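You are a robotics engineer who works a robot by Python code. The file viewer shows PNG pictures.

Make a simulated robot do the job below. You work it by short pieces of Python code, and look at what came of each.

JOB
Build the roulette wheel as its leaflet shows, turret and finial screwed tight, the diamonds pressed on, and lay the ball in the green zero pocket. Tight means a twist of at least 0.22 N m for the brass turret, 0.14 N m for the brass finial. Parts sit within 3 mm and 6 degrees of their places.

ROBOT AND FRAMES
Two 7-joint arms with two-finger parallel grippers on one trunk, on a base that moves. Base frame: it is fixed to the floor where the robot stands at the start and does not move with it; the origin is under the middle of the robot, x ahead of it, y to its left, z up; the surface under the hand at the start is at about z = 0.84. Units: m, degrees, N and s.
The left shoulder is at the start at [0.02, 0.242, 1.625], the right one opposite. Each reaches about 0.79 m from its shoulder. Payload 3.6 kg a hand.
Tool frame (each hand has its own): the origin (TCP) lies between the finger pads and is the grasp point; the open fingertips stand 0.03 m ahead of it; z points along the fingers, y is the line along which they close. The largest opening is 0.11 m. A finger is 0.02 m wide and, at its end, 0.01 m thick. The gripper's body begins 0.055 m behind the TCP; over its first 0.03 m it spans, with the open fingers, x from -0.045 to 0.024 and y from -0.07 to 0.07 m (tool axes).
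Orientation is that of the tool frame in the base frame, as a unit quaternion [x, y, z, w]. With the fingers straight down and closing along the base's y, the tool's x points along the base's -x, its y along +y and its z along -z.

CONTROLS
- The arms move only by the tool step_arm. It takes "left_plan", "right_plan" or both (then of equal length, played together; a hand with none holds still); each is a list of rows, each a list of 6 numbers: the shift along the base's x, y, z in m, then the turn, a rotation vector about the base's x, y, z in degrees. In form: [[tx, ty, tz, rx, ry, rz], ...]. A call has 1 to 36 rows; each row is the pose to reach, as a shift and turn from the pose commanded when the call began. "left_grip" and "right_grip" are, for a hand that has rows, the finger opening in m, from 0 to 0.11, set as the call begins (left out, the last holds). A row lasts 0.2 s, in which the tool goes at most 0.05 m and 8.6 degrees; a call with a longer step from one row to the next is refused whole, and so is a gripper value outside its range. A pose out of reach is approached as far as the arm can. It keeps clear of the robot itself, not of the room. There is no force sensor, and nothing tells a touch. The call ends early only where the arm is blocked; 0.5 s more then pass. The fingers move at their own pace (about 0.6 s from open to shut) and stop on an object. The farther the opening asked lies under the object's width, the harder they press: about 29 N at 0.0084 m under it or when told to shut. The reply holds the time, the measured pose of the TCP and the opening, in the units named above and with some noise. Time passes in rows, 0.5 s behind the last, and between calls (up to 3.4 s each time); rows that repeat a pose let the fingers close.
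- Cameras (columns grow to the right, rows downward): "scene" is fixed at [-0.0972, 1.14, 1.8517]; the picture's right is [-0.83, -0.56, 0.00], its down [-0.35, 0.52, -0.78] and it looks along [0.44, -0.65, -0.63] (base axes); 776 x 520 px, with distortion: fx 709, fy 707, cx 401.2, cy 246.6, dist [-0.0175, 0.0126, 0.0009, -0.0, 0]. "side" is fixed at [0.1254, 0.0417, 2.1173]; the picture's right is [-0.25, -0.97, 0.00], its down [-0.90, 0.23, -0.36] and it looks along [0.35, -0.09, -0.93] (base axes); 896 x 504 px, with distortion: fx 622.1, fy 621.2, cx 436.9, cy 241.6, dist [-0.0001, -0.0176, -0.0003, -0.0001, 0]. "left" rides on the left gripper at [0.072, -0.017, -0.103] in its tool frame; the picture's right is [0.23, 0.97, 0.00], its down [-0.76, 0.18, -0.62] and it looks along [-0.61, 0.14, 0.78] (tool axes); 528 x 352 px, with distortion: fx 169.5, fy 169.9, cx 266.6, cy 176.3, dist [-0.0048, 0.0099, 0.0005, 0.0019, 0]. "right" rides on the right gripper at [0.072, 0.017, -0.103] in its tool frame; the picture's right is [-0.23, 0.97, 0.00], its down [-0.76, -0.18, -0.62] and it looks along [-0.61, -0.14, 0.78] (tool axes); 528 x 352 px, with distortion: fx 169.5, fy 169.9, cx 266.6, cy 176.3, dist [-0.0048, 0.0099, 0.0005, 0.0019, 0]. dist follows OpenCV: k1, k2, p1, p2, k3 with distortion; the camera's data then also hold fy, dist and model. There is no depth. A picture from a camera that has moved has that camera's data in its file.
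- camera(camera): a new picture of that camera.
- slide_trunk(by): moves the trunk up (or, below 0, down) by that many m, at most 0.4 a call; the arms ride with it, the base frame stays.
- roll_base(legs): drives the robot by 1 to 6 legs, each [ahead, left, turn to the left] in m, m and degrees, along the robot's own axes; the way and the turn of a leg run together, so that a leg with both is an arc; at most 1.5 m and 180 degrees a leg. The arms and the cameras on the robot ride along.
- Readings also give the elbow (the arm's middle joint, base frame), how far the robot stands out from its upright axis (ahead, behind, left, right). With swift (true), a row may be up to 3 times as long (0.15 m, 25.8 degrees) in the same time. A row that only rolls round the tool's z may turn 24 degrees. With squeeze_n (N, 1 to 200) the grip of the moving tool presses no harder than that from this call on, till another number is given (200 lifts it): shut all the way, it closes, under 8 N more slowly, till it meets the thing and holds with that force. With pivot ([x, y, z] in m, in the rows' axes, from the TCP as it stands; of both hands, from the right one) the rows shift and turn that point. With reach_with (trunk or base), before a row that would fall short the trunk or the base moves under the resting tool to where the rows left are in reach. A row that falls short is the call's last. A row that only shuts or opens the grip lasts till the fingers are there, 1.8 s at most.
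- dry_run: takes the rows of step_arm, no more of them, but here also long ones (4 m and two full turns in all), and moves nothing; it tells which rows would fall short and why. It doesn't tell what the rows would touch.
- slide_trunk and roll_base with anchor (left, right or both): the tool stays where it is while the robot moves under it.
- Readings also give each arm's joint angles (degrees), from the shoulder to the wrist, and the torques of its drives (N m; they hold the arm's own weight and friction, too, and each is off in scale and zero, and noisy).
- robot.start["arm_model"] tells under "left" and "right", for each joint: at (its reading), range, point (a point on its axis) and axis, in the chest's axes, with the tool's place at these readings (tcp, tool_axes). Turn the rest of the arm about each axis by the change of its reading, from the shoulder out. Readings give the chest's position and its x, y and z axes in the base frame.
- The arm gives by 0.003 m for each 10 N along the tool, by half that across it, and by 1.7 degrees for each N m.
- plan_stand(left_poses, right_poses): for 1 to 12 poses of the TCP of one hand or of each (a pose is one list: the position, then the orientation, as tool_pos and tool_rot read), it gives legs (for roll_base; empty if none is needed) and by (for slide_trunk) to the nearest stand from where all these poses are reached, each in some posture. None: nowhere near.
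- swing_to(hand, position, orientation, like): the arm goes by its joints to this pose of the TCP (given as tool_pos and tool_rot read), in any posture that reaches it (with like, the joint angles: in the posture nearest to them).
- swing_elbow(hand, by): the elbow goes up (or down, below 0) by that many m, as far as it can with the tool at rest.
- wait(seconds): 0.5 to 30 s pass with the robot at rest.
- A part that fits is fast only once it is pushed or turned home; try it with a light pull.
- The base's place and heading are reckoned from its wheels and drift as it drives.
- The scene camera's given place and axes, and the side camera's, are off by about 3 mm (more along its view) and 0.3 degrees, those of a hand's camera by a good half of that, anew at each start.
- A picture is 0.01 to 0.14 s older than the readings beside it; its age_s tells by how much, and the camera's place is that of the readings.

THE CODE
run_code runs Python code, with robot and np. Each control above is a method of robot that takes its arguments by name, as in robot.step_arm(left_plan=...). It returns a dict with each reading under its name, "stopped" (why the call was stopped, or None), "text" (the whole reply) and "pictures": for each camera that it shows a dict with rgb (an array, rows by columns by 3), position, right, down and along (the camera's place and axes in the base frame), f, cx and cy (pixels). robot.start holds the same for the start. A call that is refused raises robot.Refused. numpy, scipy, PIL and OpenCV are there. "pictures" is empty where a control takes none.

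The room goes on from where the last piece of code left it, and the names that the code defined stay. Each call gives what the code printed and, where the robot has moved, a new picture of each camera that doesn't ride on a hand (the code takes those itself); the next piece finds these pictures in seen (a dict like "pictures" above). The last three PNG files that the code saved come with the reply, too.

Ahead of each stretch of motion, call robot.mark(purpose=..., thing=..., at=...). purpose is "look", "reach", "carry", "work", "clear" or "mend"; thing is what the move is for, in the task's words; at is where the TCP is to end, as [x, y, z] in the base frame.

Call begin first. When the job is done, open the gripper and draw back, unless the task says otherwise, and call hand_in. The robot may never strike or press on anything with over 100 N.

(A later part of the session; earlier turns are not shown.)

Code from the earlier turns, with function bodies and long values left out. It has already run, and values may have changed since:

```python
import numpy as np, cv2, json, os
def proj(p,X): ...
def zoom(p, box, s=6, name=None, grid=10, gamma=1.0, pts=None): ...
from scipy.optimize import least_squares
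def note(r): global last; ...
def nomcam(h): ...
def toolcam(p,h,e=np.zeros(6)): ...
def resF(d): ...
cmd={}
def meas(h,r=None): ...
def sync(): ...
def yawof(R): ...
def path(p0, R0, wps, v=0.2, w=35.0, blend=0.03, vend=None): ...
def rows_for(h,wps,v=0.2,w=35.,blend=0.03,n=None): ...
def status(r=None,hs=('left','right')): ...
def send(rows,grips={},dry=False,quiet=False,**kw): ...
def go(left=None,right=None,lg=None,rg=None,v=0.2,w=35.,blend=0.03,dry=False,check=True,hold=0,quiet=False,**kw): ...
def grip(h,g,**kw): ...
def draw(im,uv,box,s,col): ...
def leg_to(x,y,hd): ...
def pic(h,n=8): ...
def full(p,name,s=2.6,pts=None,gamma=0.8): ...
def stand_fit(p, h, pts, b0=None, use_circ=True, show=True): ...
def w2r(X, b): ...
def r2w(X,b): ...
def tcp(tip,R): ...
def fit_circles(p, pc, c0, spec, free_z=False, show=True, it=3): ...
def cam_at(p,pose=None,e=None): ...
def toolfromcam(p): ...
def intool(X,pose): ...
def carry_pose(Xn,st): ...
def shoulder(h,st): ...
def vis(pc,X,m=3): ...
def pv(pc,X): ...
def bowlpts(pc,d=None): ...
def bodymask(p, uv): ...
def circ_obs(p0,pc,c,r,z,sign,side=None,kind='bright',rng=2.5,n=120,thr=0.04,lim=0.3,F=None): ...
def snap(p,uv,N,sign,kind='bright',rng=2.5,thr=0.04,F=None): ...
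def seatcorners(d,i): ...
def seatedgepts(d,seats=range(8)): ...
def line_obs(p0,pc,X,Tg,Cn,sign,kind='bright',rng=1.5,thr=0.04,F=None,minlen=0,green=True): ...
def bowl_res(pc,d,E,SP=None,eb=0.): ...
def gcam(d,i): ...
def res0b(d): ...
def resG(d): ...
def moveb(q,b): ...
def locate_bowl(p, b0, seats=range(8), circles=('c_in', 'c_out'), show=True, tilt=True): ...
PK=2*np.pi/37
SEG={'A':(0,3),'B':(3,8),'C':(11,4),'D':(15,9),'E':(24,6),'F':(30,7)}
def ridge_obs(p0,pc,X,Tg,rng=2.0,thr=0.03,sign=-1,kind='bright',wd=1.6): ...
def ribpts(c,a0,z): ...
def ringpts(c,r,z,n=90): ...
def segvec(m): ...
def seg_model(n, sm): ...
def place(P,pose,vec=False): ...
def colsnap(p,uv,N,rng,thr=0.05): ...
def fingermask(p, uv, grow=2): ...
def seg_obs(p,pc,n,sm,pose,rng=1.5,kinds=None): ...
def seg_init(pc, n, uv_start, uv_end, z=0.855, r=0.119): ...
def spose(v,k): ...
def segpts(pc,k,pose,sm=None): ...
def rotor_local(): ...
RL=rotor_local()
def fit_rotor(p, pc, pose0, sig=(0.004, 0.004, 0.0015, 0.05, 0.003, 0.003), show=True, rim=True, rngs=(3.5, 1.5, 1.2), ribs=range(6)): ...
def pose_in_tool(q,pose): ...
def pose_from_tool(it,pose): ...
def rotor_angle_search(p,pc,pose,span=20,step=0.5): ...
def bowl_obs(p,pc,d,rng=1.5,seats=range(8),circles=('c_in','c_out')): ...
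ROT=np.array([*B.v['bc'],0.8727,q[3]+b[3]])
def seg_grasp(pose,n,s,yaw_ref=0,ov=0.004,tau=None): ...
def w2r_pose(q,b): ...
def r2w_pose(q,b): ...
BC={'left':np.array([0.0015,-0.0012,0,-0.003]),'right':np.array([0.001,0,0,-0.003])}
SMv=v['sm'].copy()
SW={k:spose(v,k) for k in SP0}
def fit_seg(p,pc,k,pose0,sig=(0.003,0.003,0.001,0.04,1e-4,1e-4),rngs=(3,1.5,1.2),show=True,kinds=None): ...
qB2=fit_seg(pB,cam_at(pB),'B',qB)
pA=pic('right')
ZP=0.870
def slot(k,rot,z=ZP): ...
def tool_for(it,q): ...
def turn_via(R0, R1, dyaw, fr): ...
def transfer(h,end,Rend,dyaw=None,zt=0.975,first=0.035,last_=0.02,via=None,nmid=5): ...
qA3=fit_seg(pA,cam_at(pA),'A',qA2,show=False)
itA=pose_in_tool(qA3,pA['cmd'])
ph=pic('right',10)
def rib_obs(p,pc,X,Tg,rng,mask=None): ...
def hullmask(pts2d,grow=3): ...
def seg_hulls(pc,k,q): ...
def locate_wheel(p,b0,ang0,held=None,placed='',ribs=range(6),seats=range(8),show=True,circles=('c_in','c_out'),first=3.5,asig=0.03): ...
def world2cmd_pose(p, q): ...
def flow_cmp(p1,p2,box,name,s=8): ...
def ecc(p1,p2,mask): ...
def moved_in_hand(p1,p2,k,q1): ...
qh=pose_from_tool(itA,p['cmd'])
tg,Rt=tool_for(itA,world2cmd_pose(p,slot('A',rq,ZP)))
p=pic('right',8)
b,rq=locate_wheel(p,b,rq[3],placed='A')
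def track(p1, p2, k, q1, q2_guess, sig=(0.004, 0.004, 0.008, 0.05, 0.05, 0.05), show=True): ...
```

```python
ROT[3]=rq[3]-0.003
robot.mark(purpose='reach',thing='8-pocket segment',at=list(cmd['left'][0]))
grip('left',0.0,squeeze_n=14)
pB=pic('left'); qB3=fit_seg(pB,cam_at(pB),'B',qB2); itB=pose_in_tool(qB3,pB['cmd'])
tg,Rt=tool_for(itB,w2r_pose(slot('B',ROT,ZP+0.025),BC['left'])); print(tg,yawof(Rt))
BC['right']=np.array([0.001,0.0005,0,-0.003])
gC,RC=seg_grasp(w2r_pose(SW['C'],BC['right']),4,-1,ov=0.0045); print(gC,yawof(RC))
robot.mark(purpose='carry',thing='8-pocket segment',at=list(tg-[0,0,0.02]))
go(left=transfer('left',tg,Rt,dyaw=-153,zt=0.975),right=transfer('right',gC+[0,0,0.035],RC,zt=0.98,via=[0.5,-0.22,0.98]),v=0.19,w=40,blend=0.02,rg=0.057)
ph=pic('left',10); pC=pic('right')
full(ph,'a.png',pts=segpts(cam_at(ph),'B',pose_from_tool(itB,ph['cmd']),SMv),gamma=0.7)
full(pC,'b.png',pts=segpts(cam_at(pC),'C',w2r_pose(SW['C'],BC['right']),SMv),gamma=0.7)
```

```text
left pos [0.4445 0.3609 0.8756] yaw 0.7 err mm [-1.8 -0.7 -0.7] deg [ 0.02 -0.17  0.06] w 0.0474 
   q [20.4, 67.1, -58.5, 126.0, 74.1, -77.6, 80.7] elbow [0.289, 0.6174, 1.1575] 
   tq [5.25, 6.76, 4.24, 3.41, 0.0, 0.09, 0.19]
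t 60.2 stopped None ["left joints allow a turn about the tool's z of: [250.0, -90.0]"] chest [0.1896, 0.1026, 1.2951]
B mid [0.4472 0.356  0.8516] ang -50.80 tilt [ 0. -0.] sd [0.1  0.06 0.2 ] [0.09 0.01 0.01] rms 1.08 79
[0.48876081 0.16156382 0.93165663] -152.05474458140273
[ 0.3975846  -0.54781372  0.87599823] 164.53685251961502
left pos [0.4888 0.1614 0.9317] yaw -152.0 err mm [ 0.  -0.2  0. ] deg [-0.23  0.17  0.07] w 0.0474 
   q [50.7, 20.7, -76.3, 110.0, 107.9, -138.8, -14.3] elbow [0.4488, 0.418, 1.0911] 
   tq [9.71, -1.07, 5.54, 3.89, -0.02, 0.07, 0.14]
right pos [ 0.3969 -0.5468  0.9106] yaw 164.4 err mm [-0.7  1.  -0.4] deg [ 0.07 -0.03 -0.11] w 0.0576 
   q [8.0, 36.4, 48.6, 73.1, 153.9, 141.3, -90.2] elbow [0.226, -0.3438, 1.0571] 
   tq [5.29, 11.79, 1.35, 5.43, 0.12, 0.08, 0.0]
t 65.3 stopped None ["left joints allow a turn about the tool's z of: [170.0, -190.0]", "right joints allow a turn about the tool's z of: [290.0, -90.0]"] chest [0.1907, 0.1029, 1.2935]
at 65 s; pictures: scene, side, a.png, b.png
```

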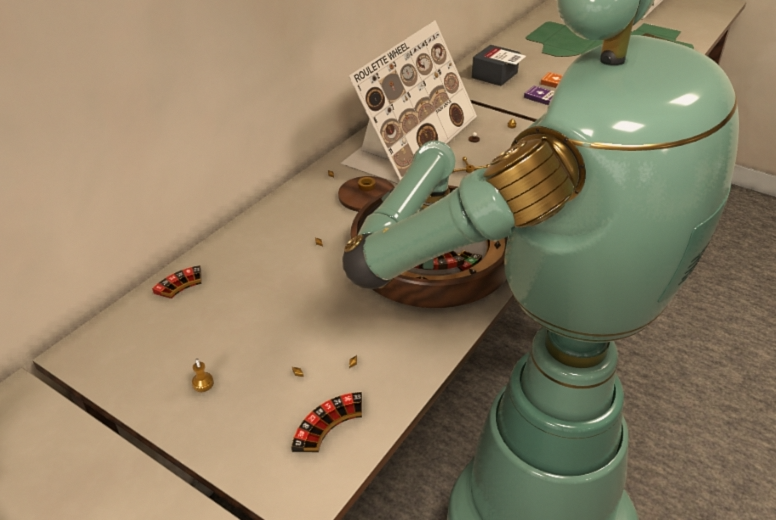

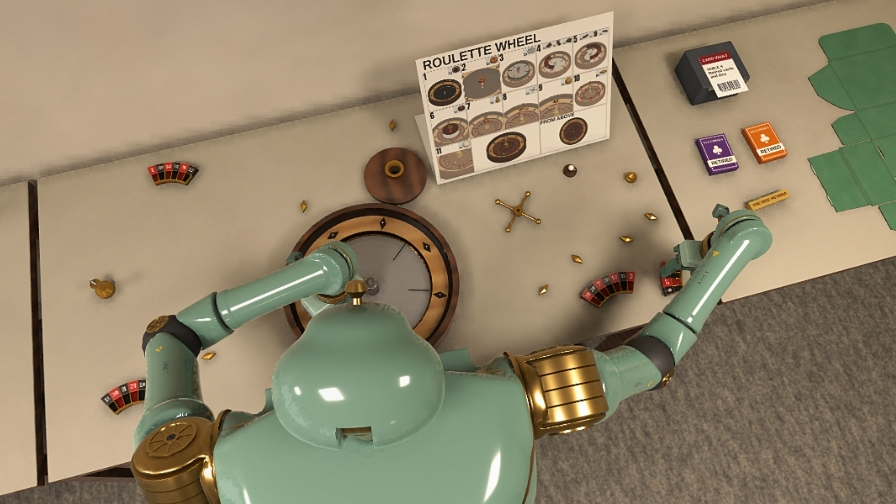

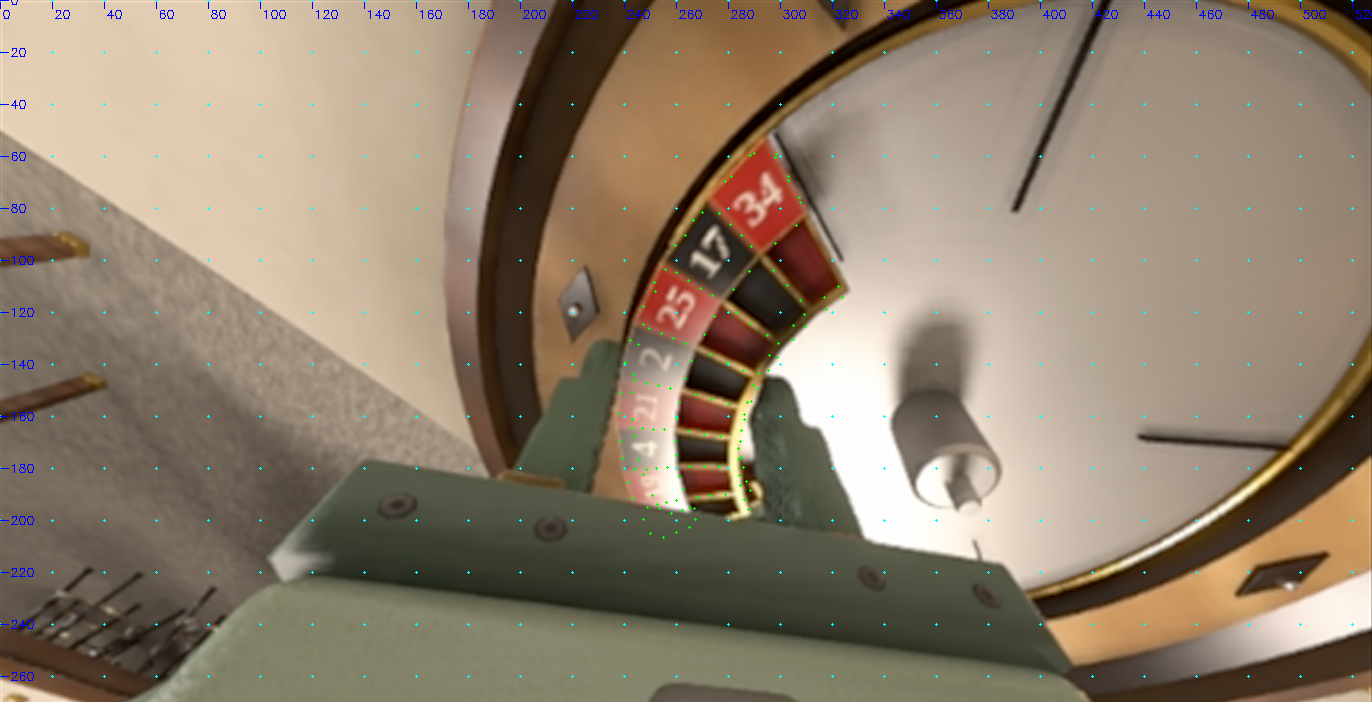

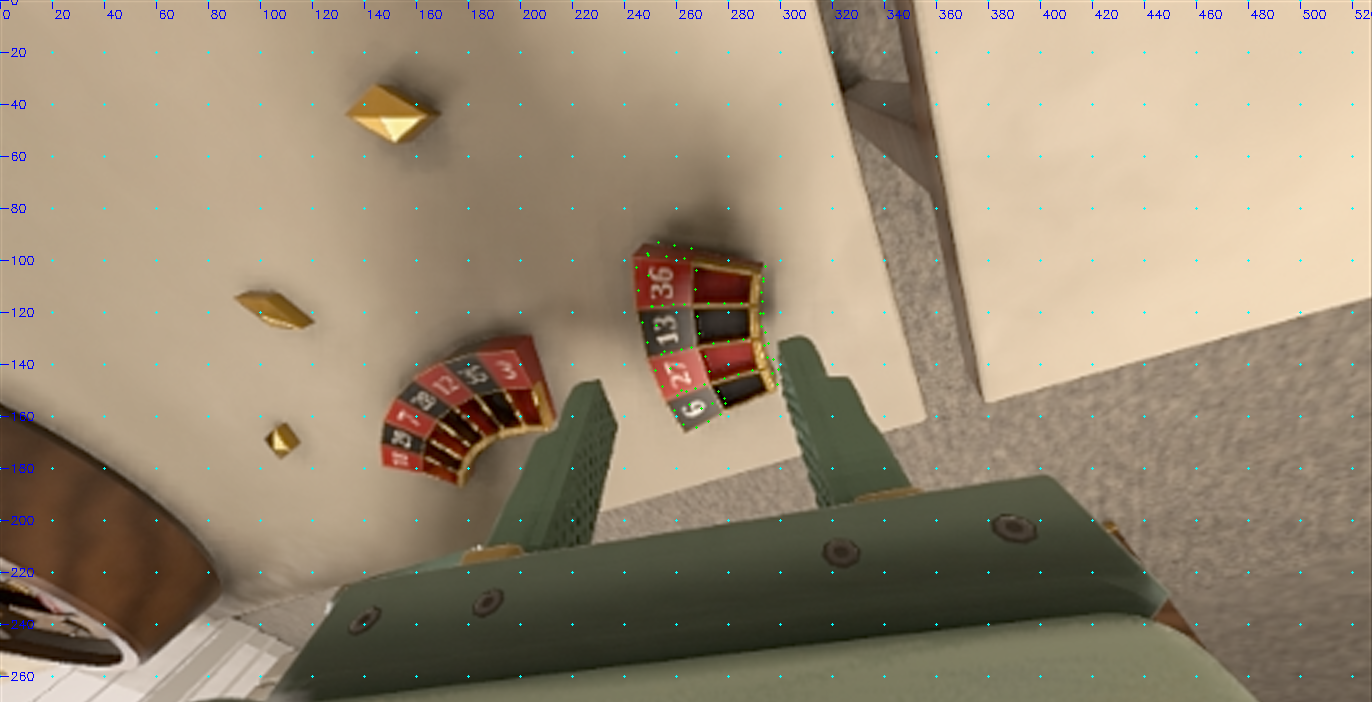

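```python
qh=pose_from_tool(itB,ph['cmd']); qt=track(pB,ph,'B',qB3,qh,sig=(0.001,0.001,0.001,0.02,0.02,0.02))
qe=fit_seg(ph,cam_at(ph),'B',qh,sig=(0.001,0.001,0.001,0.02,0.02,0.02),kinds=['col','fret','mid']); print(np.degrees(qh[3]))
b,rq=locate_wheel(ph,BC['left'],ROT[3],held=('B',qh))
tg,Rt=tool_for(itB,world2cmd_pose(ph,slot('B',rq,ZP+0.0055))); print((tg-cmd['left'][0]).round(4),np.degrees((Rt*cmd['left'][1].inv()).as_rotvec()).round(2))
qC=fit_seg(pC,cam_at(pC),'C',w2r_pose(SW['C'],BC['right'])); print(qC[2])
```

```text
track B shift from guess mm [-0.34  0.2  -0.46] deg [-0.25  0.15  0.97] rms 0.69 5436
B mid [0.4854 0.1663 0.9072] ang 156.61 tilt [-0.35  0.22] sd [0.2  0.12 0.45] [0.13 0.44 0.54] rms 0.74 57
156.49973762829984
b mm [ 2.15 -0.82  0.61 -0.19] sd [0.23 0.16 0.29 1.66] tilt [-0.11  0.07] rotor -174.80+-0.21 rc [ 0.14 -0.12  0.1 ] rms 0.46 [33, 20, 20] rib 17
[ 0.0002 -0.0001 -0.0201] [ 0.11 -0.06 -0.48]
C mid [ 0.3986 -0.5409  0.8511] ang 93.85 tilt [0. 0.] sd [0.18 0.2  0.46] [0.21 0.01 0.01] rms 0.78 45
0.8391053100981984
at 65 s; pictures: none, as the robot has not moved
```

```python
gC,RC=seg_grasp(qC,4,-1,ov=0.0042)
go(left=[(tg+[0,0,0.01],Rt),(tg,Rt)],right=[(gC,RC)],v=0.04,blend=0.003)
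def check_place(h,k,it_,placed,b,ang,z=0.005):
    p=pic(h,8); qh=pose_from_tool(it_,p['cmd'])
    b,rq=locate_wheel(p,b,ang,held=(k,qh),placed=placed)
    tg,Rt=tool_for(it_,world2cmd_pose(p,slot(k,rq,ZP+z))); print('to go',((tg-cmd[h][0])*1000).round(2),np.degrees((Rt*cmd[h][1].inv()).as_rotvec()).round(2))
    return p,b,rq,tg,Rt
p,b,rq,tg,Rt=check_place('left','B',itB,'',b,rq[3])
zoom(p,(215,35,345,205),6.5,'a.png',gamma=0.7)
pC=pic('right'); qC2=fit_seg(pC,cam_at(pC),'C',qC); g_,R_=seg_grasp(qC2,4,-1,ov=0.0042); print(((g_-cmd['right'][0])*1000).round(1))
```

```text
left pos [0.4887 0.16   0.9114] yaw -152.5 err mm [-0.2 -1.4 -0.1] deg [ 0.11 -0.2   0.01] w 0.0474 
   q [47.3, 19.8, -75.4, 107.3, 102.5, -137.6, -18.3] elbow [0.4339, 0.4136, 1.0813] 
   tq [9.7, -1.96, 4.54, 3.53, 0.28, 0.02, 0.19]
right pos [ 0.3978 -0.5465  0.8764] yaw 164.4 err mm [ 0.7 -0.2  0.2] deg [ 0.07 -0.03  0.03] w 0.0576 
   q [15.9, 30.0, 56.2, 68.0, 141.9, 135.9, -96.6] elbow [0.2581, -0.3192, 1.0447] 
   tq [5.54, 10.11, -0.36, 5.36, 0.15, 0.2, 0.05]
t 66.8 stopped None ["left joints allow a turn about the tool's z of: [160.0, -190.0]", "right joints allow a turn about the tool's z of: [290.0, -90.0]"] chest [0.1904, 0.1032, 1.2951]
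b mm [ 2.52 -2.07  1.02  1.94] sd [0.25 0.14 0.28 1.99] tilt [ 0.01 -0.06] rotor -174.66+-0.27 rc [ 0.25 -0.09  0.04] rms 0.45 [30, 21, 19] rib 15
to go [-0.3   1.26 -0.91] [-0.12  0.12  0.01]
C mid [ 0.398  -0.5405  0.8509] ang 94.08 tilt [0. 0.] sd [0.17 0.18 0.34] [0.19 0.01 0.01] rms 0.82 45
[-0.7  0.4 -0.2]
at 67 s; pictures: scene, side, a.png
```

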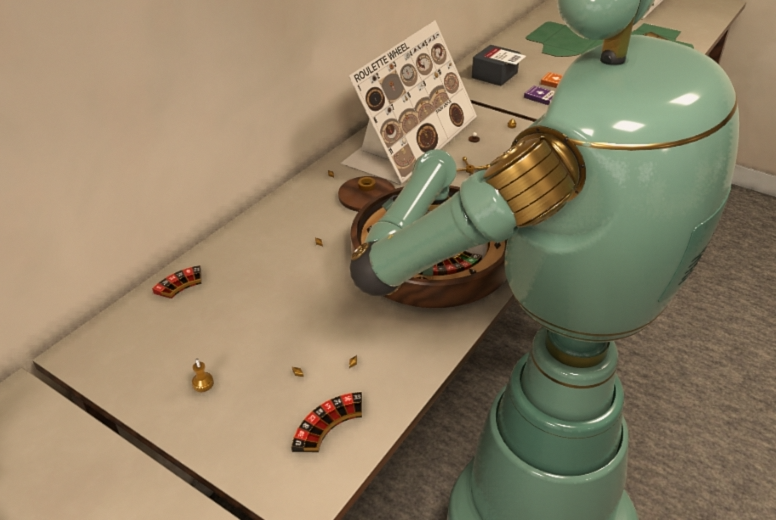

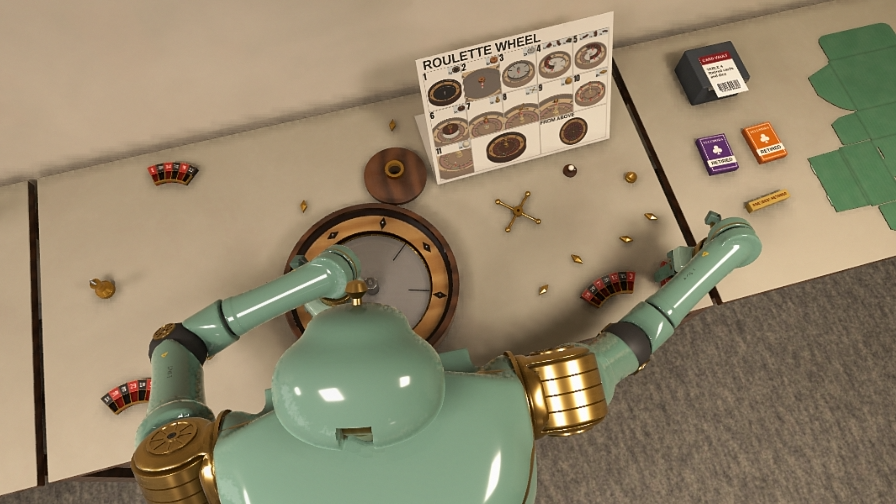

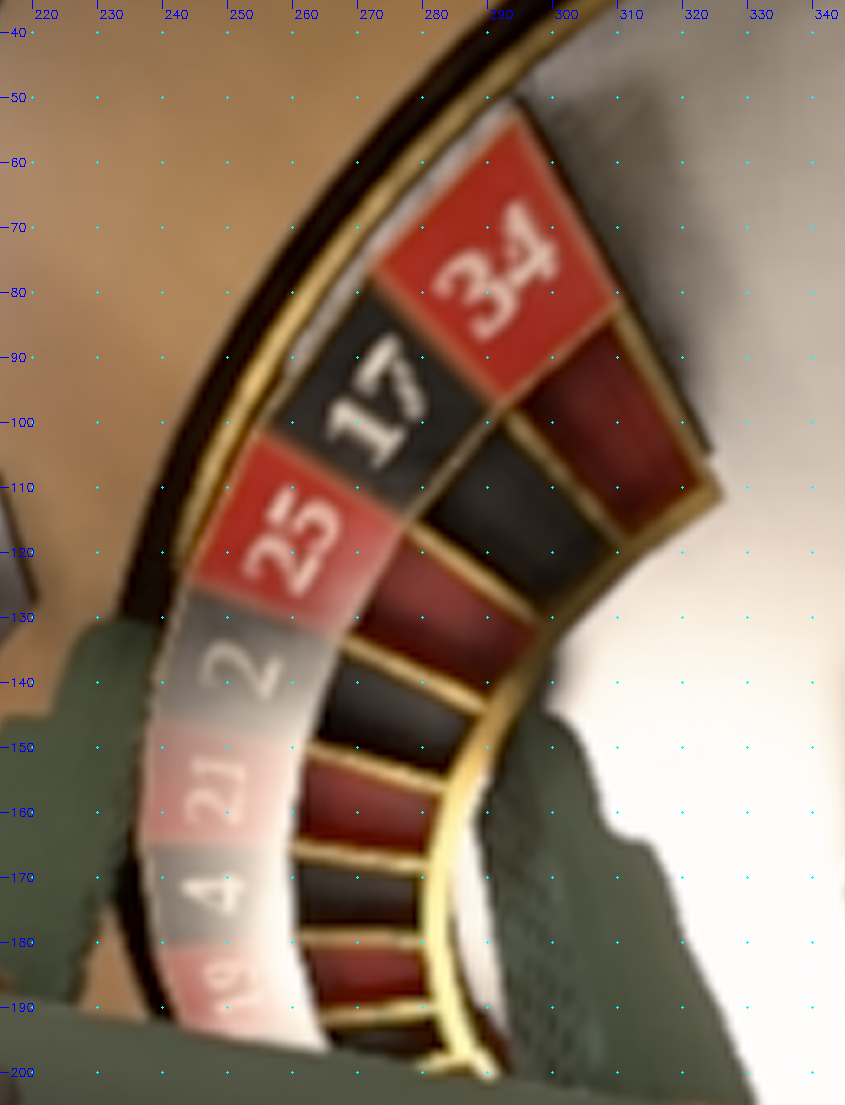

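```python
go(left=[(tg+[0,0.0002,0],Rt)],v=0.02)
p,b,rq,tg,Rt=check_place('left','B',itB,'',b,rq[3])
```

```text
left pos [0.4887 0.1602 0.9114] yaw -152.7 err mm [ 0.1 -2.7  0.8] deg [-0.1   0.08 -0.17] w 0.0471 
   q [47.2, 19.9, -75.2, 107.3, 102.7, -137.4, -18.8] elbow [0.4396, 0.4129, 1.0762] 
   tq [7.81, 0.72, 3.8, 3.03, 0.23, -0.11, 0.14]
t 67.4 stopped None ["left joints allow a turn about the tool's z of: [160.0, -190.0]"] chest [0.1904, 0.1028, 1.2951]
b mm [ 2.66 -3.45  1.86  0.46] sd [0.25 0.14 0.28 1.99] tilt [-0.03  0.04] rotor -174.72+-0.27 rc [ 0.22 -0.07  0.02] rms 0.45 [31, 20, 19] rib 15
to go [-0.21  1.17 -0.85] [ 0.04 -0.1   0.03]
at 67 s; pictures: scene, side
```

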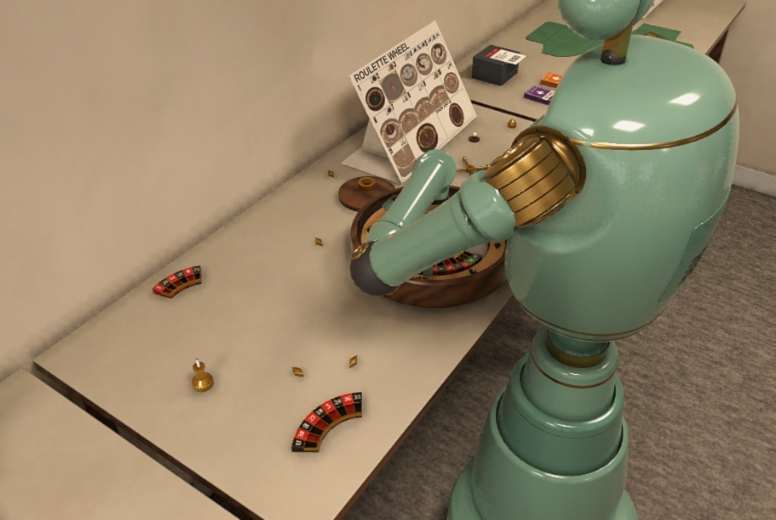

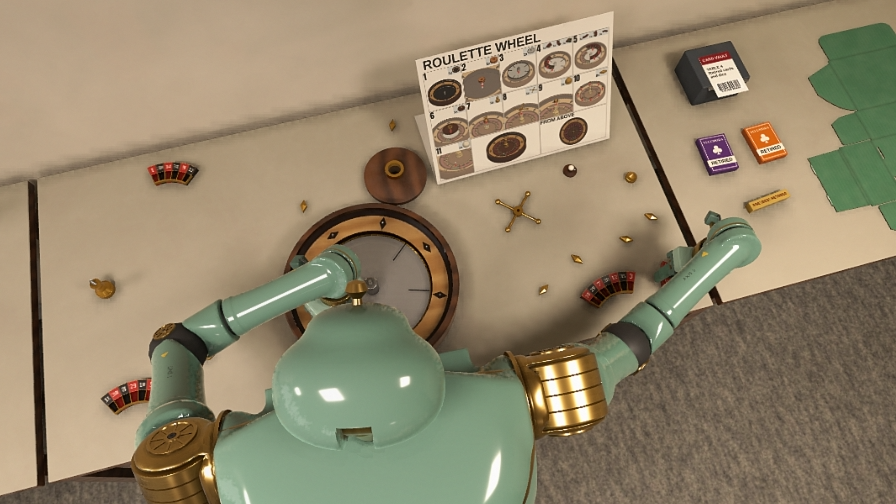

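```python
go(left=[(cmd['left'][0]+[0.0,-0.0008,0.0026],None)],v=0.02)
p,b,rq,tg,Rt=check_place('left','B',itB,'',b+[0,0.002,-0.001,0],rq[3],z=0.007)
```

```text
left pos [0.4878 0.1605 0.9145] yaw -152.6 err mm [-0.8 -1.6  1.3] deg [-0.13  0.19 -0.05] w 0.0471 
   q [47.6, 20.0, -75.4, 107.6, 103.3, -137.4, -18.3] elbow [0.4372, 0.4149, 1.078] 
   tq [10.28, -2.03, 5.14, 3.59, 0.09, -0.06, 0.12]
t 68.3 stopped None ["left joints allow a turn about the tool's z of: [160.0, -190.0]"] chest [0.1904, 0.1033, 1.295]
b mm [ 1.49 -2.15  1.07  1.44] sd [0.25 0.15 0.29 2.  ] tilt [-0.03  0.05] rotor -174.80+-0.27 rc [ 0.25 -0.07  0.02] rms 0.43 [31, 19, 19] rib 15
to go [ 1.18  0.76 -0.65] [ 0.04 -0.1  -0.1 ]
at 68 s; pictures: scene, side
```

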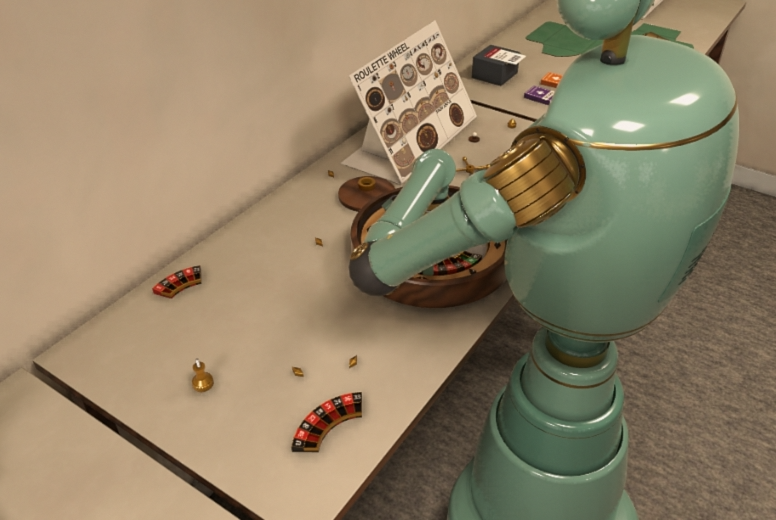

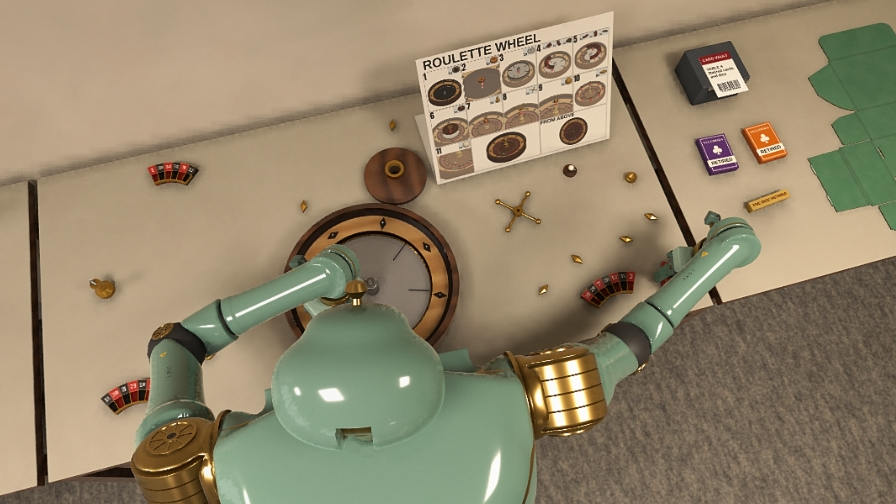

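```python
go(left=[(tg+[0,0,0.0002],cmd['left'][1])],v=0.02)
p,b,rq,tg,Rt=check_place('left','B',itB,'',b,rq[3],z=0.007)
```

```text
left pos [0.4905 0.1606 0.9136] yaw -152.6 err mm [ 0.7 -2.3  0.8] deg [-0.13  0.19 -0.05] w 0.0472 
   q [47.5, 20.0, -75.3, 107.4, 103.1, -137.3, -18.6] elbow [0.4372, 0.4149, 1.078] 
   tq [9.54, -1.32, 5.23, 3.99, 0.01, 0.01, 0.15]
t 68.9 stopped None ["left joints allow a turn about the tool's z of: [160.0, -190.0]"] chest [0.1903, 0.1034, 1.295]
b mm [ 1.64 -2.55  0.97  1.28] sd [0.25 0.14 0.29 2.01] tilt [-0.04  0.06] rotor -174.79+-0.27 rc [ 0.23 -0.07  0.02] rms 0.45 [33, 19, 19] rib 15
to go [-0.18  0.4  -0.1 ] [ 0.05 -0.12 -0.09]
at 69 s; pictures: scene, side
```

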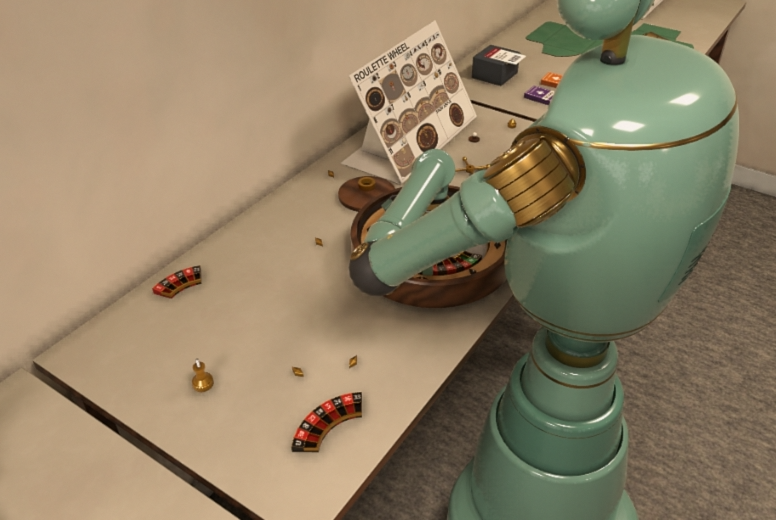

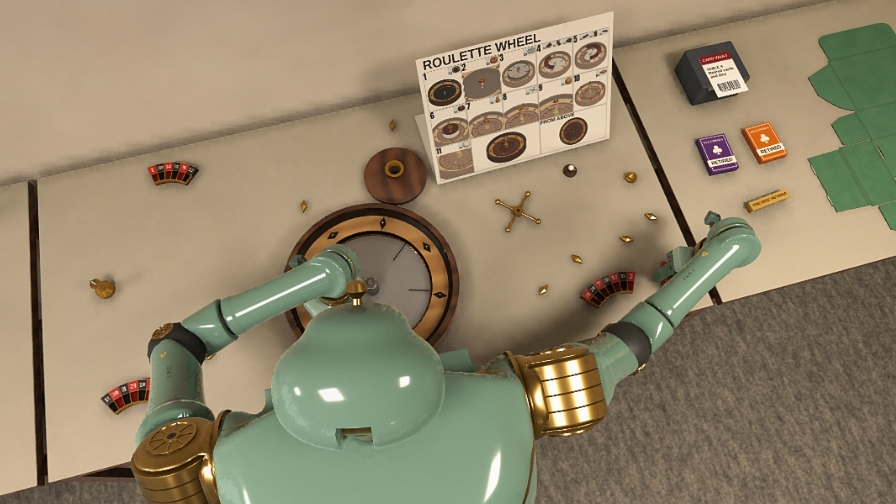

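```python
robot.mark(purpose='clear',thing='8-pocket segment',at=list(cmd['left'][0]+[0,0,0.05]))
pre=p
send({'left':[[0]*6],'right':[[0]*6]},{'left':0.056,'right':0.0},squeeze_n=13)
p=pic('left',8); b,rq=locate_wheel(p,b,rq[3],placed='B')
qt=track(pre,p,'B',pose_from_tool(itB,pre['cmd']),world2cmd_pose(p,slot('B',rq)))
zoom(p,(215,35,345,205),6.5,'a.png',gamma=0.7,pts=segpts(p['cam'],'B',slot('B',rq),SMv))
pC=pic('right'); qC3=fit_seg(pC,cam_at(pC),'C',qC2); itC=pose_in_tool(qC3,pC['cmd'])
```

```text
left pos [0.4903 0.1616 0.9138] yaw -152.6 err mm [ 0.5 -1.3  1. ] deg [-0.13  0.19 -0.05] w 0.0563 
   q [47.4, 20.1, -75.2, 107.4, 103.0, -137.3, -18.8] elbow [0.437, 0.4134, 1.0787] 
   tq [9.7, -1.91, 5.16, 3.7, 0.0, 0.03, 0.15]
right pos [ 0.3984 -0.5462  0.8765] yaw 164.3 err mm [1.3 0.1 0.3] deg [-0.14  0.12 -0.07] w 0.0467 
   q [16.0, 30.0, 56.0, 67.8, 141.8, 135.8, -96.4] elbow [0.2597, -0.3193, 1.0458] 
   tq [6.7, 11.51, -0.46, 5.3, 0.1, 0.14, -0.04]
t 70.1 stopped None ["left joints allow a turn about the tool's z of: [160.0, -190.0]", "right joints allow a turn about the tool's z of: [290.0, -90.0]"] chest [0.1903, 0.1034, 1.295]
b mm [ 1.89 -1.75  0.29  1.38] sd [0.23 0.13 0.27 2.05] tilt [-0.09 -0.01] rotor -174.59+-0.21 rc [ 0.17 -0.1   0.52] rms 0.49 [35, 19, 18] rib 15
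    B off mm [-0.22  0.25  0.39] deg 0.40 59
track B shift from guess mm [-0.3   0.2   0.63] deg [ 0.4  -0.49 -0.32] rms 0.23 5436
C mid [ 0.3979 -0.5404  0.8511] ang 93.66 tilt [0. 0.] sd [0.17 0.19 0.34] [0.19 0.01 0.01] rms 1.00 45
at 70 s; pictures: scene, side, a.png
```

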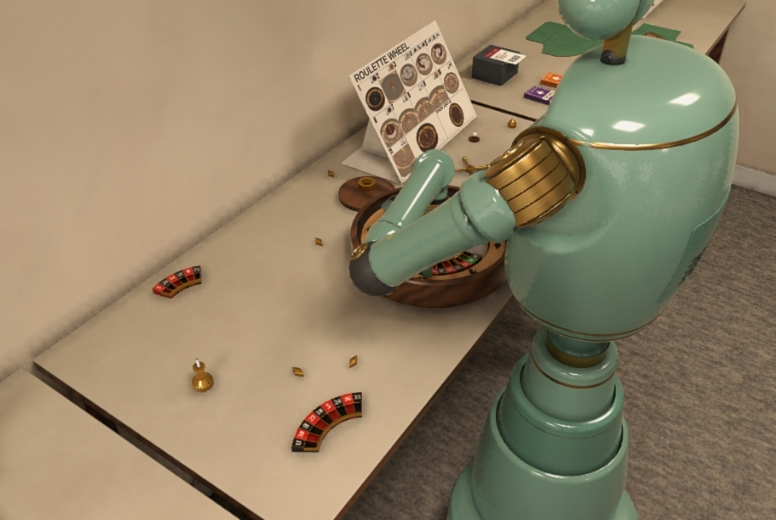

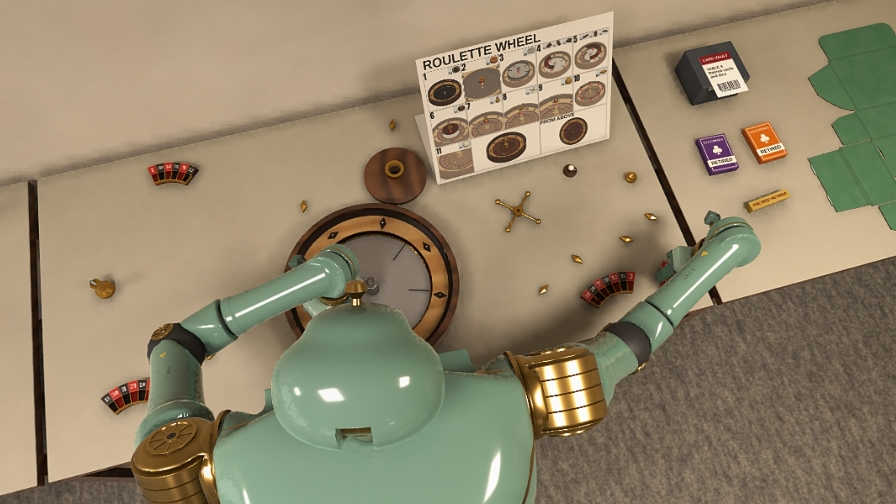

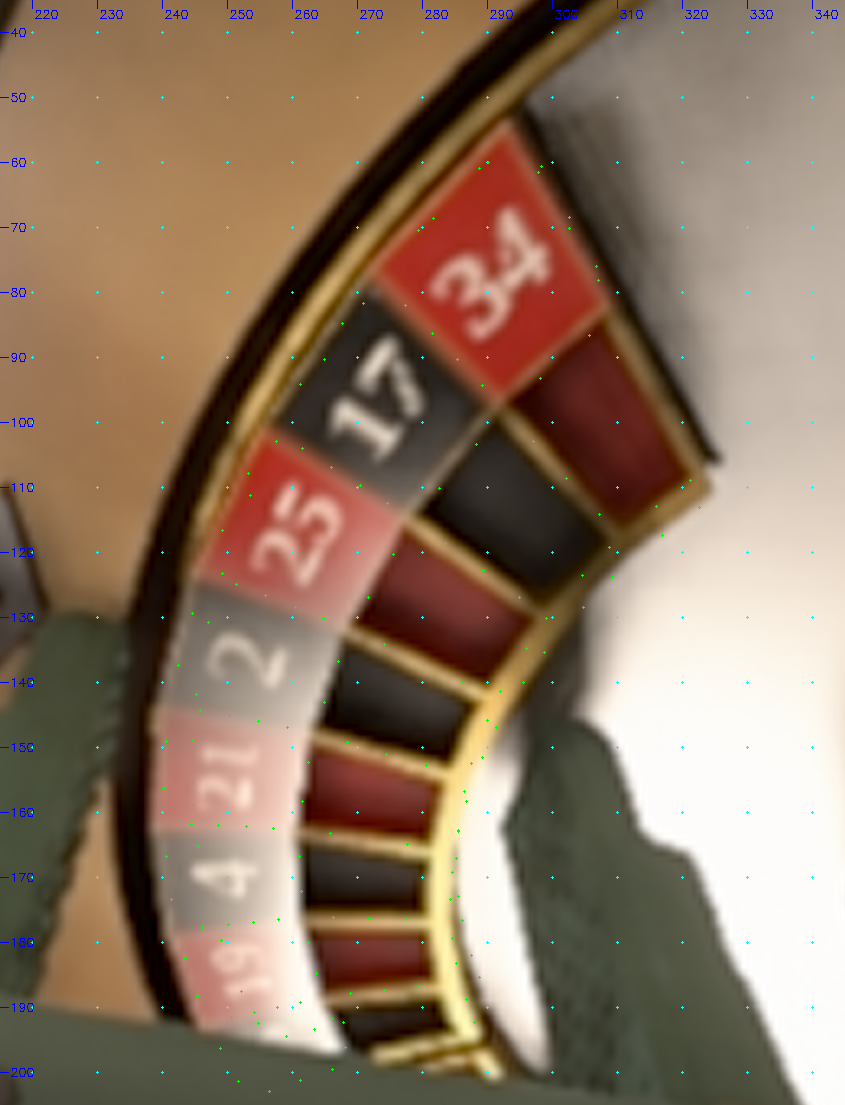

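```python
ROT[3]=np.radians(-174.65); BC['left']=np.array([0.0018,-0.0015,0.0005,-0.003]); BC['right']=np.array([0.0014,0.0005,0.0003,-0.003])
tg,Rt=tool_for(itC,w2r_pose(slot('C',ROT,ZP+0.013),BC['right'])); print(tg,yawof(Rt))
gD,RD=seg_grasp(w2r_pose(SW['D'],BC['left']),9,1,ov=0.004); print(gD,yawof(RD))
robot.mark(purpose='carry',thing='4-pocket segment',at=list(tg-[0,0,0.007]))
go(left=transfer('left',gD+[0,0,0.03],RD,zt=0.98),right=transfer('right',tg,Rt,zt=0.98,last_=0.03),v=0.19,w=40,blend=0.02,lg=0.058)
ph=pic('right',10); pD=pic('left')
qh=pose_from_tool(itC,ph['cmd']); qt=track(pC,ph,'C',qC3,qh,sig=(0.001,0.001,0.001,0.02,0.02,0.02))
b,rq=locate_wheel(ph,BC['right'],ROT[3],held=('C',qh),placed='AB')
tg,Rt=tool_for(itC,world2cmd_pose(ph,slot('C',rq,ZP+0.007))); print(((tg-cmd['right'][0])*1000).round(2),np.degrees((Rt*cmd['right'][1].inv()).as_rotvec()).round(2))
full(ph,'a.png',pts=np.vstack([pv(ph['cam'],place(RL[0],rq))]+[segpts(ph['cam'],k,slot(k,rq),SMv) for k in 'AB']),gamma=0.7)
qD=fit_seg(pD,cam_at(pD),'D',w2r_pose(SW['D'],BC['left'])); print(qD[2])
full(pD,'b.png',pts=segpts(cam_at(pD),'D',qD,SMv),gamma=0.7)
```

```text
[0.57702396 0.15605887 0.91976837] 149.22151070602382
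[0.43767364 0.57337191 0.87599828] -99.78719786099602
NOT MOVED: right hand would fall short: row 23 (row 23: the arm would meet the robot's body; short by 0.024 m and 0.0 degrees; the last pose is in reach with the trunk moved by -0.25 m; with reach_with the robot looks for a place from which the rows are in reach)
Traceback (most recent call last):
  File "code66", line 6, in <module>
    go(left=transfer('left',gD+[0,0,0.03],RD,zt=0.98),right=transfer('right',tg,Rt,zt=0.98,last_=0.03),v=0.19,w=40,blend=0.02,lg=0.058)
    ~~^^^^^^^^^^^^^^^^^^^^^^^^^^^^^^^^^^^^^^^^^^^^^^^^^^^^^^^^^^^^^^^^^^^^^^^^^^^^^^^^^^^^^^^^^^^^^^^^^^^^^^^^^^^^^^^^^^^^^^^^^^^^^^^^^
  File "code20", line 79, in go
    if 'every row is in reach' not in r['text']: print('NOT MOVED:',r['text']); raise RuntimeError('dry')
                                                                                ^^^^^^^^^^^^^^^^^^^^^^^^^
RuntimeError: dry
at 70 s; pictures: scene, side
```

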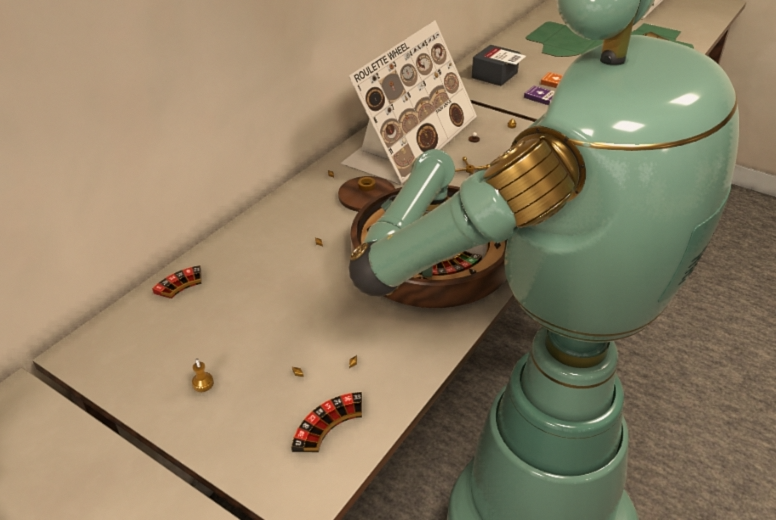

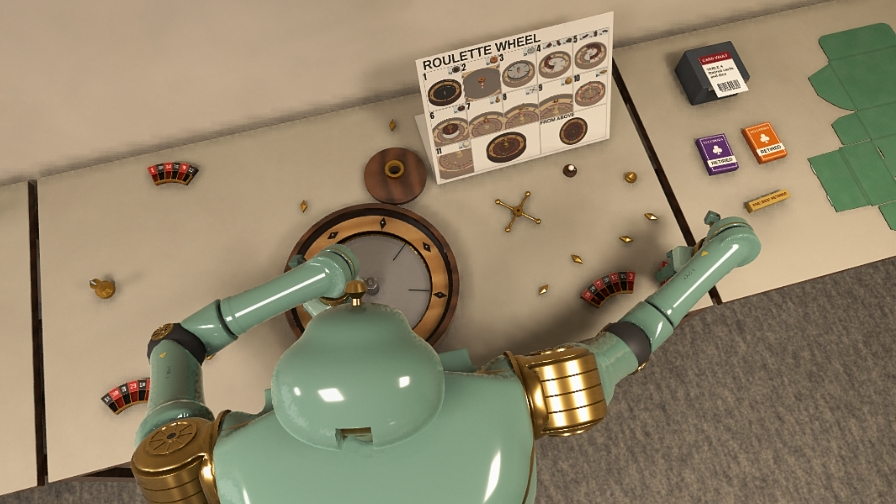

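```python
tg,Rt=tool_for(itC,w2r_pose(slot('C',ROT,ZP+0.013),BC['right']))
Lp=transfer('left',gD+[0,0,0.03],RD,zt=0.98)
for via,zt in [(None,0.98),([0.62,-0.3,0.98],0.98),([0.62,-0.3,1.02],1.0),([0.45,-0.15,1.0],0.98)]:
    print(via); go(left=Lp,right=transfer('right',tg,Rt,zt=zt,last_=0.03,via=via),v=0.19,w=40,blend=0.02,dry=True)
print('only to A place'); go(left=Lp,right=transfer('right',[0.5,0.05,0.93],Rt,zt=0.98,last_=0.03),v=0.19,w=40,blend=0.02,dry=True)
print('no left'); go(right=transfer('right',[0.6,-0.1,0.93],Rt,zt=0.98,last_=0.03),v=0.19,w=40,blend=0.02,dry=True)
n=len(rows_for('right',transfer('right',tg,Rt,zt=0.98,last_=0.03),0.19,40,0.02)); print(n,np.array(rows_for('right',transfer('right',tg,Rt,zt=0.98,last_=0.03),0.19,40,0.02))[20:,:3]+cmd['right'][0])
```

```text
None
dry: 26 right hand would fall short: row 23 (row 23: the arm would meet the robot's body; short by 0.024 m and 0.0 degrees; the last pose is in reach with the trunk moved by -0.25 m; with reach_with the robot looks for a place from which the rows are in reach)
[0.62, -0.3, 0.98]
dry: 26 right hand would fall short: row 23 (row 23: the arm would meet the robot's body; short by 0.036 m and 0.0 degrees; the last pose is in reach with the trunk moved by -0.25 m; with reach_with the robot looks for a place from which the rows are in reach)
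[0.62, -0.3, 1.02]
dry: 27 right hand would fall short: row 24 (row 24: the arm would meet the robot's body; short by 0.015 m and 0.0 degrees; the last pose is in reach with the trunk moved by -0.25 m; with reach_with the robot looks for a place from which the rows are in reach)
[0.45, -0.15, 1.0]
dry: 26 right hand would fall short: row 23 (row 23: the arm would meet the robot's body; short by 0.011 m and 0.0 degrees; the last pose is in reach with the trunk moved by -0.25 m; with reach_with the robot looks for a place from which the rows are in reach)
only to A place
dry: 22 every row is in reach
no left
dry: 19 every row is in reach
26 [[0.55623755 0.07489792 0.98      ]
 [0.56526416 0.11014249 0.98      ]
 [0.57402288 0.14434109 0.97894275]
 [0.57702396 0.15605887 0.95518232]
 [0.57702396 0.15605887 0.93155244]
 [0.57702396 0.15605887 0.91976837]]
at 70 s; pictures: scene, side
```

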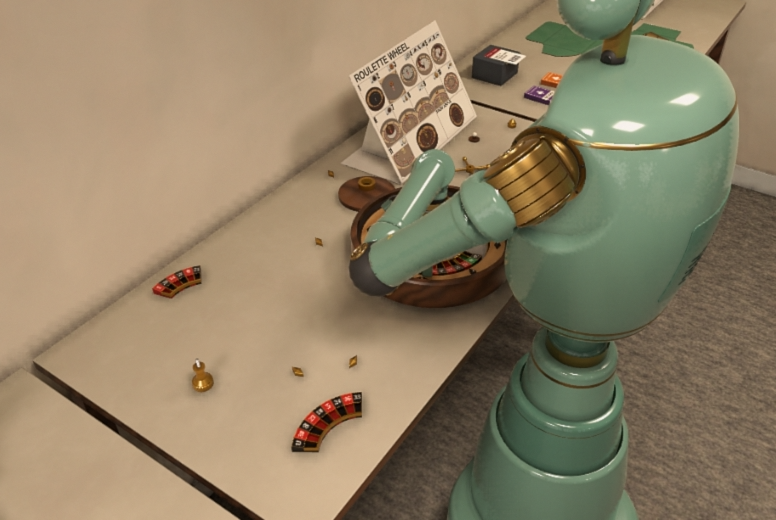

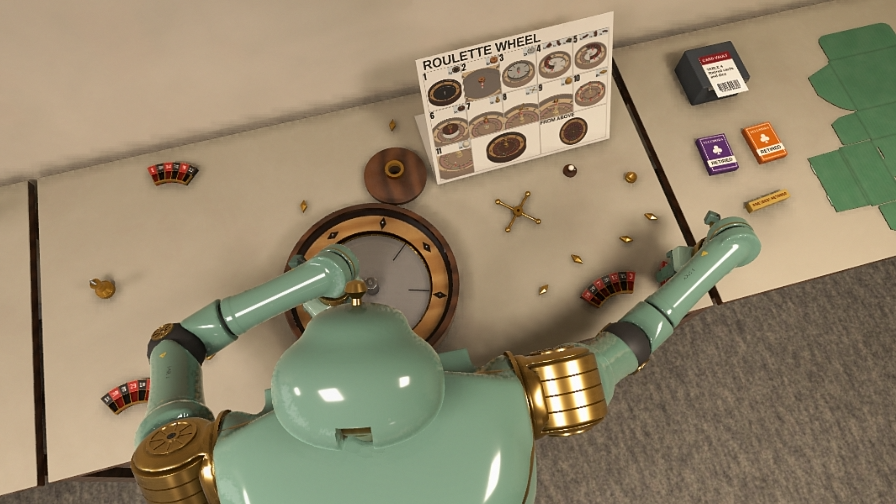

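```python
for X in [[0.5,0.08,0.93],[0.5,0.11,0.93],[0.577,0.12,0.93],[0.64,0.12,0.93],[0.68,0.1,0.93]]:
    print(X); go(left=Lp,right=transfer('right',X,Rt,zt=0.98,last_=0.03),v=0.19,w=40,blend=0.02,dry=True); go(right=transfer('right',X,Rt,zt=0.98,last_=0.03),v=0.19,w=40,blend=0.02,dry=True)
print(robot.plan_stand(right_poses=[list(tg)+list(Rt.as_quat())])['text'])
```

```text
[0.5, 0.08, 0.93]
dry: 23 every row is in reach
dry: 23 right hand would fall short: row 20, 21, 22, 23 (row 20: the arm would meet the other arm; short by 0.019 m and 0.0 degrees; the last pose is in reach with the trunk moved by 0.05 m; with reach_with the robot looks for a place from which the rows are in reach)
[0.5, 0.11, 0.93]
dry: 24 every row is in reach
dry: 24 right hand would fall short: row 20, 21, 22, 23, 24 (row 20: the arm would meet the other arm; short by 0.01 m and 0.0 degrees; the last pose is in reach with the trunk moved by -0.2 m; with reach_with the robot looks for a place from which the rows are in reach)
[0.577, 0.12, 0.93]
dry: 24 right hand would fall short: row 22 (row 22: the arm would meet the robot's body; short by 0.008 m and 0.0 degrees; the last pose is in reach with the trunk moved by -0.2 m; with reach_with the robot looks for a place from which the rows are in reach)
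dry: 24 right hand would fall short: row 21, 22, 23, 24 (row 21: the arm would meet the other arm; short by 0.011 m and 0.0 degrees; the last pose is in reach with the trunk moved by -0.2 m; with reach_with the robot looks for a place from which the rows are in reach)
[0.64, 0.12, 0.93]
dry: 25 right hand would fall short: row 22 (row 22: the arm would meet the robot's body; short by 0.011 m and 0.0 degrees; another posture of the arm reaches the last pose; with reach_with the robot looks for a place from which the rows are in reach)
dry: 25 right hand would fall short: row 22 (row 22: the arm would meet the robot's body; short by 0.011 m and 0.0 degrees; another posture of the arm reaches the last pose; with reach_with the robot looks for a place from which the rows are in reach)
[0.68, 0.1, 0.93]
dry: 25 every row is in reach
dry: 25 every row is in reach
legs: [[0.0, 0.075, 0.0]]
by: 0.0
at 70 s; pictures: scene, side
```

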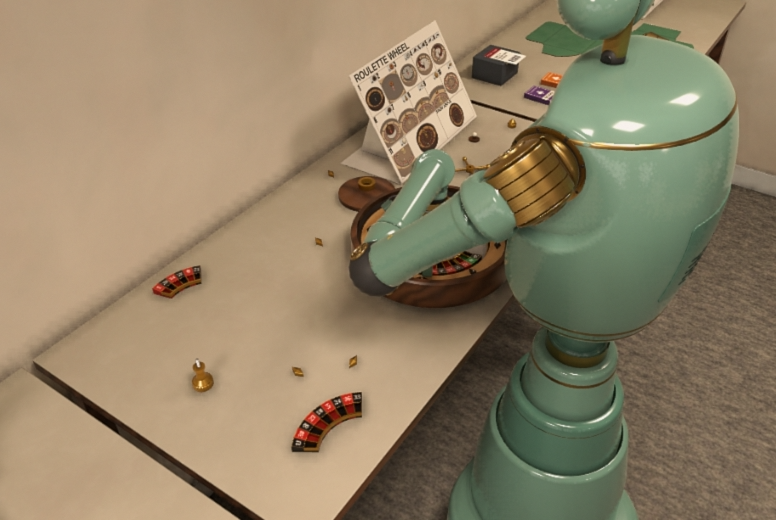

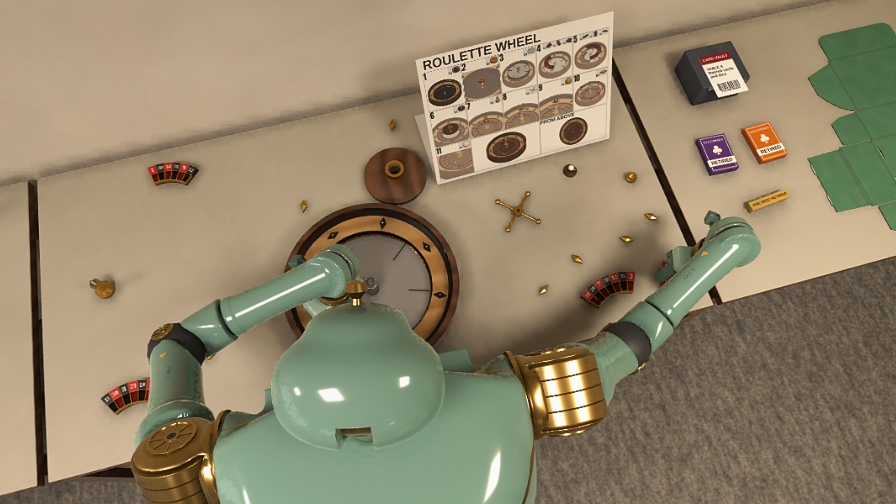

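```python
p0,R0=cmd['right']; dy=(yawof(Rt)-yawof(R0))
def tv(f): return turn_via(R0,Rt,dy,f)
cands={
 'near':[(p0+[0,0,0.035],R0),(p0+[0,0.03,0.10],tv(.1)),([0.46,-0.15,0.98],tv(.6)),([0.50,0.09,0.975],Rt),([tg[0],tg[1],0.965],Rt),(tg,Rt)],
 'far':[(p0+[0,0,0.035],R0),(p0+[0.02,0.03,0.10],tv(.1)),([0.64,-0.05,0.98],tv(.8)),([0.66,0.09,0.975],Rt),([tg[0],tg[1],0.965],Rt),(tg,Rt)],
 'high':[(p0+[0,0,0.035],R0),(p0+[0.02,0.05,0.12],tv(.1)),([0.50,-0.15,1.05],tv(.6)),([0.54,0.05,1.02],Rt),([tg[0],tg[1],0.965],Rt),(tg,Rt)],
 'low':[(p0+[0,0,0.035],R0),(p0+[0,0.03,0.09],tv(.1)),([0.50,-0.12,0.972],tv(.7)),([0.565,0.05,0.966],Rt),([tg[0],tg[1],0.95],Rt),(tg,Rt)]}
for k,w_ in cands.items():
    for v_ in (0.19,0.14):
        print(k,v_,end=' ')
        try: go(left=Lp,right=w_,v=v_,w=40,blend=0.02,dry=True)
        except Exception as e: print(repr(e)[:80])
```

```text
near 0.19 dry: 25 right hand would fall short: row 23 (row 23: the arm would meet the robot's body; short by 0.029 m and 0.0 degrees; the last pose is in reach with the trunk moved by -0.25 m; with reach_with the robot looks for a place from which the rows are in reach)
near 0.14 dry: 33 right hand would fall short: row 31 (row 31: the arm would meet the robot's body; short by 0.019 m and 0.0 degrees; the last pose is in reach with the trunk moved by -0.25 m; with reach_with the robot looks for a place from which the rows are in reach)
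far 0.19 dry: 26 every row is in reach
far 0.14 dry: 35 every row is in reach
high 0.19 dry: 25 right hand would fall short: row 13, 14, 15, 16, 17, 18, 19, 20, 21, 22, 23, 24, 25 (row 13: joint 2, 3 at its end (1 is at the shoulder); short by 0.02 m and 0.0 degrees; the last pose is in reach with the trunk moved by -0.25 m; with reach_with the robot looks for a place from which the rows are in reach)
high 0.14 dry: 33 right hand would fall short: row 17, 18, 19, 20, 21, 22, 23, 24, 25, 26, 27, 28, 29, 30, 31, 32, 33 (row 17: joint 2, 3 at its end (1 is at the shoulder); short by 0.014 m and 0.0 degrees; the last pose is in reach with the trunk moved by -0.25 m; with reach_with the robot looks for a place from which the rows are in reach)
low 0.19 dry: 24 right hand would fall short: row 21 (row 21: the arm would meet the robot's body; short by 0.022 m and 0.0 degrees; the last pose is in reach with the trunk moved by -0.25 m; with reach_with the robot looks for a place from which the rows are in reach)
low 0.14 dry: 32 right hand would fall short: row 28 (row 28: the arm would meet the robot's body; short by 0.017 m and 0.0 degrees; the last pose is in reach with the trunk moved by -0.25 m; with reach_with the robot looks for a place from which the rows are in reach)
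at 70 s; pictures: scene, side
```

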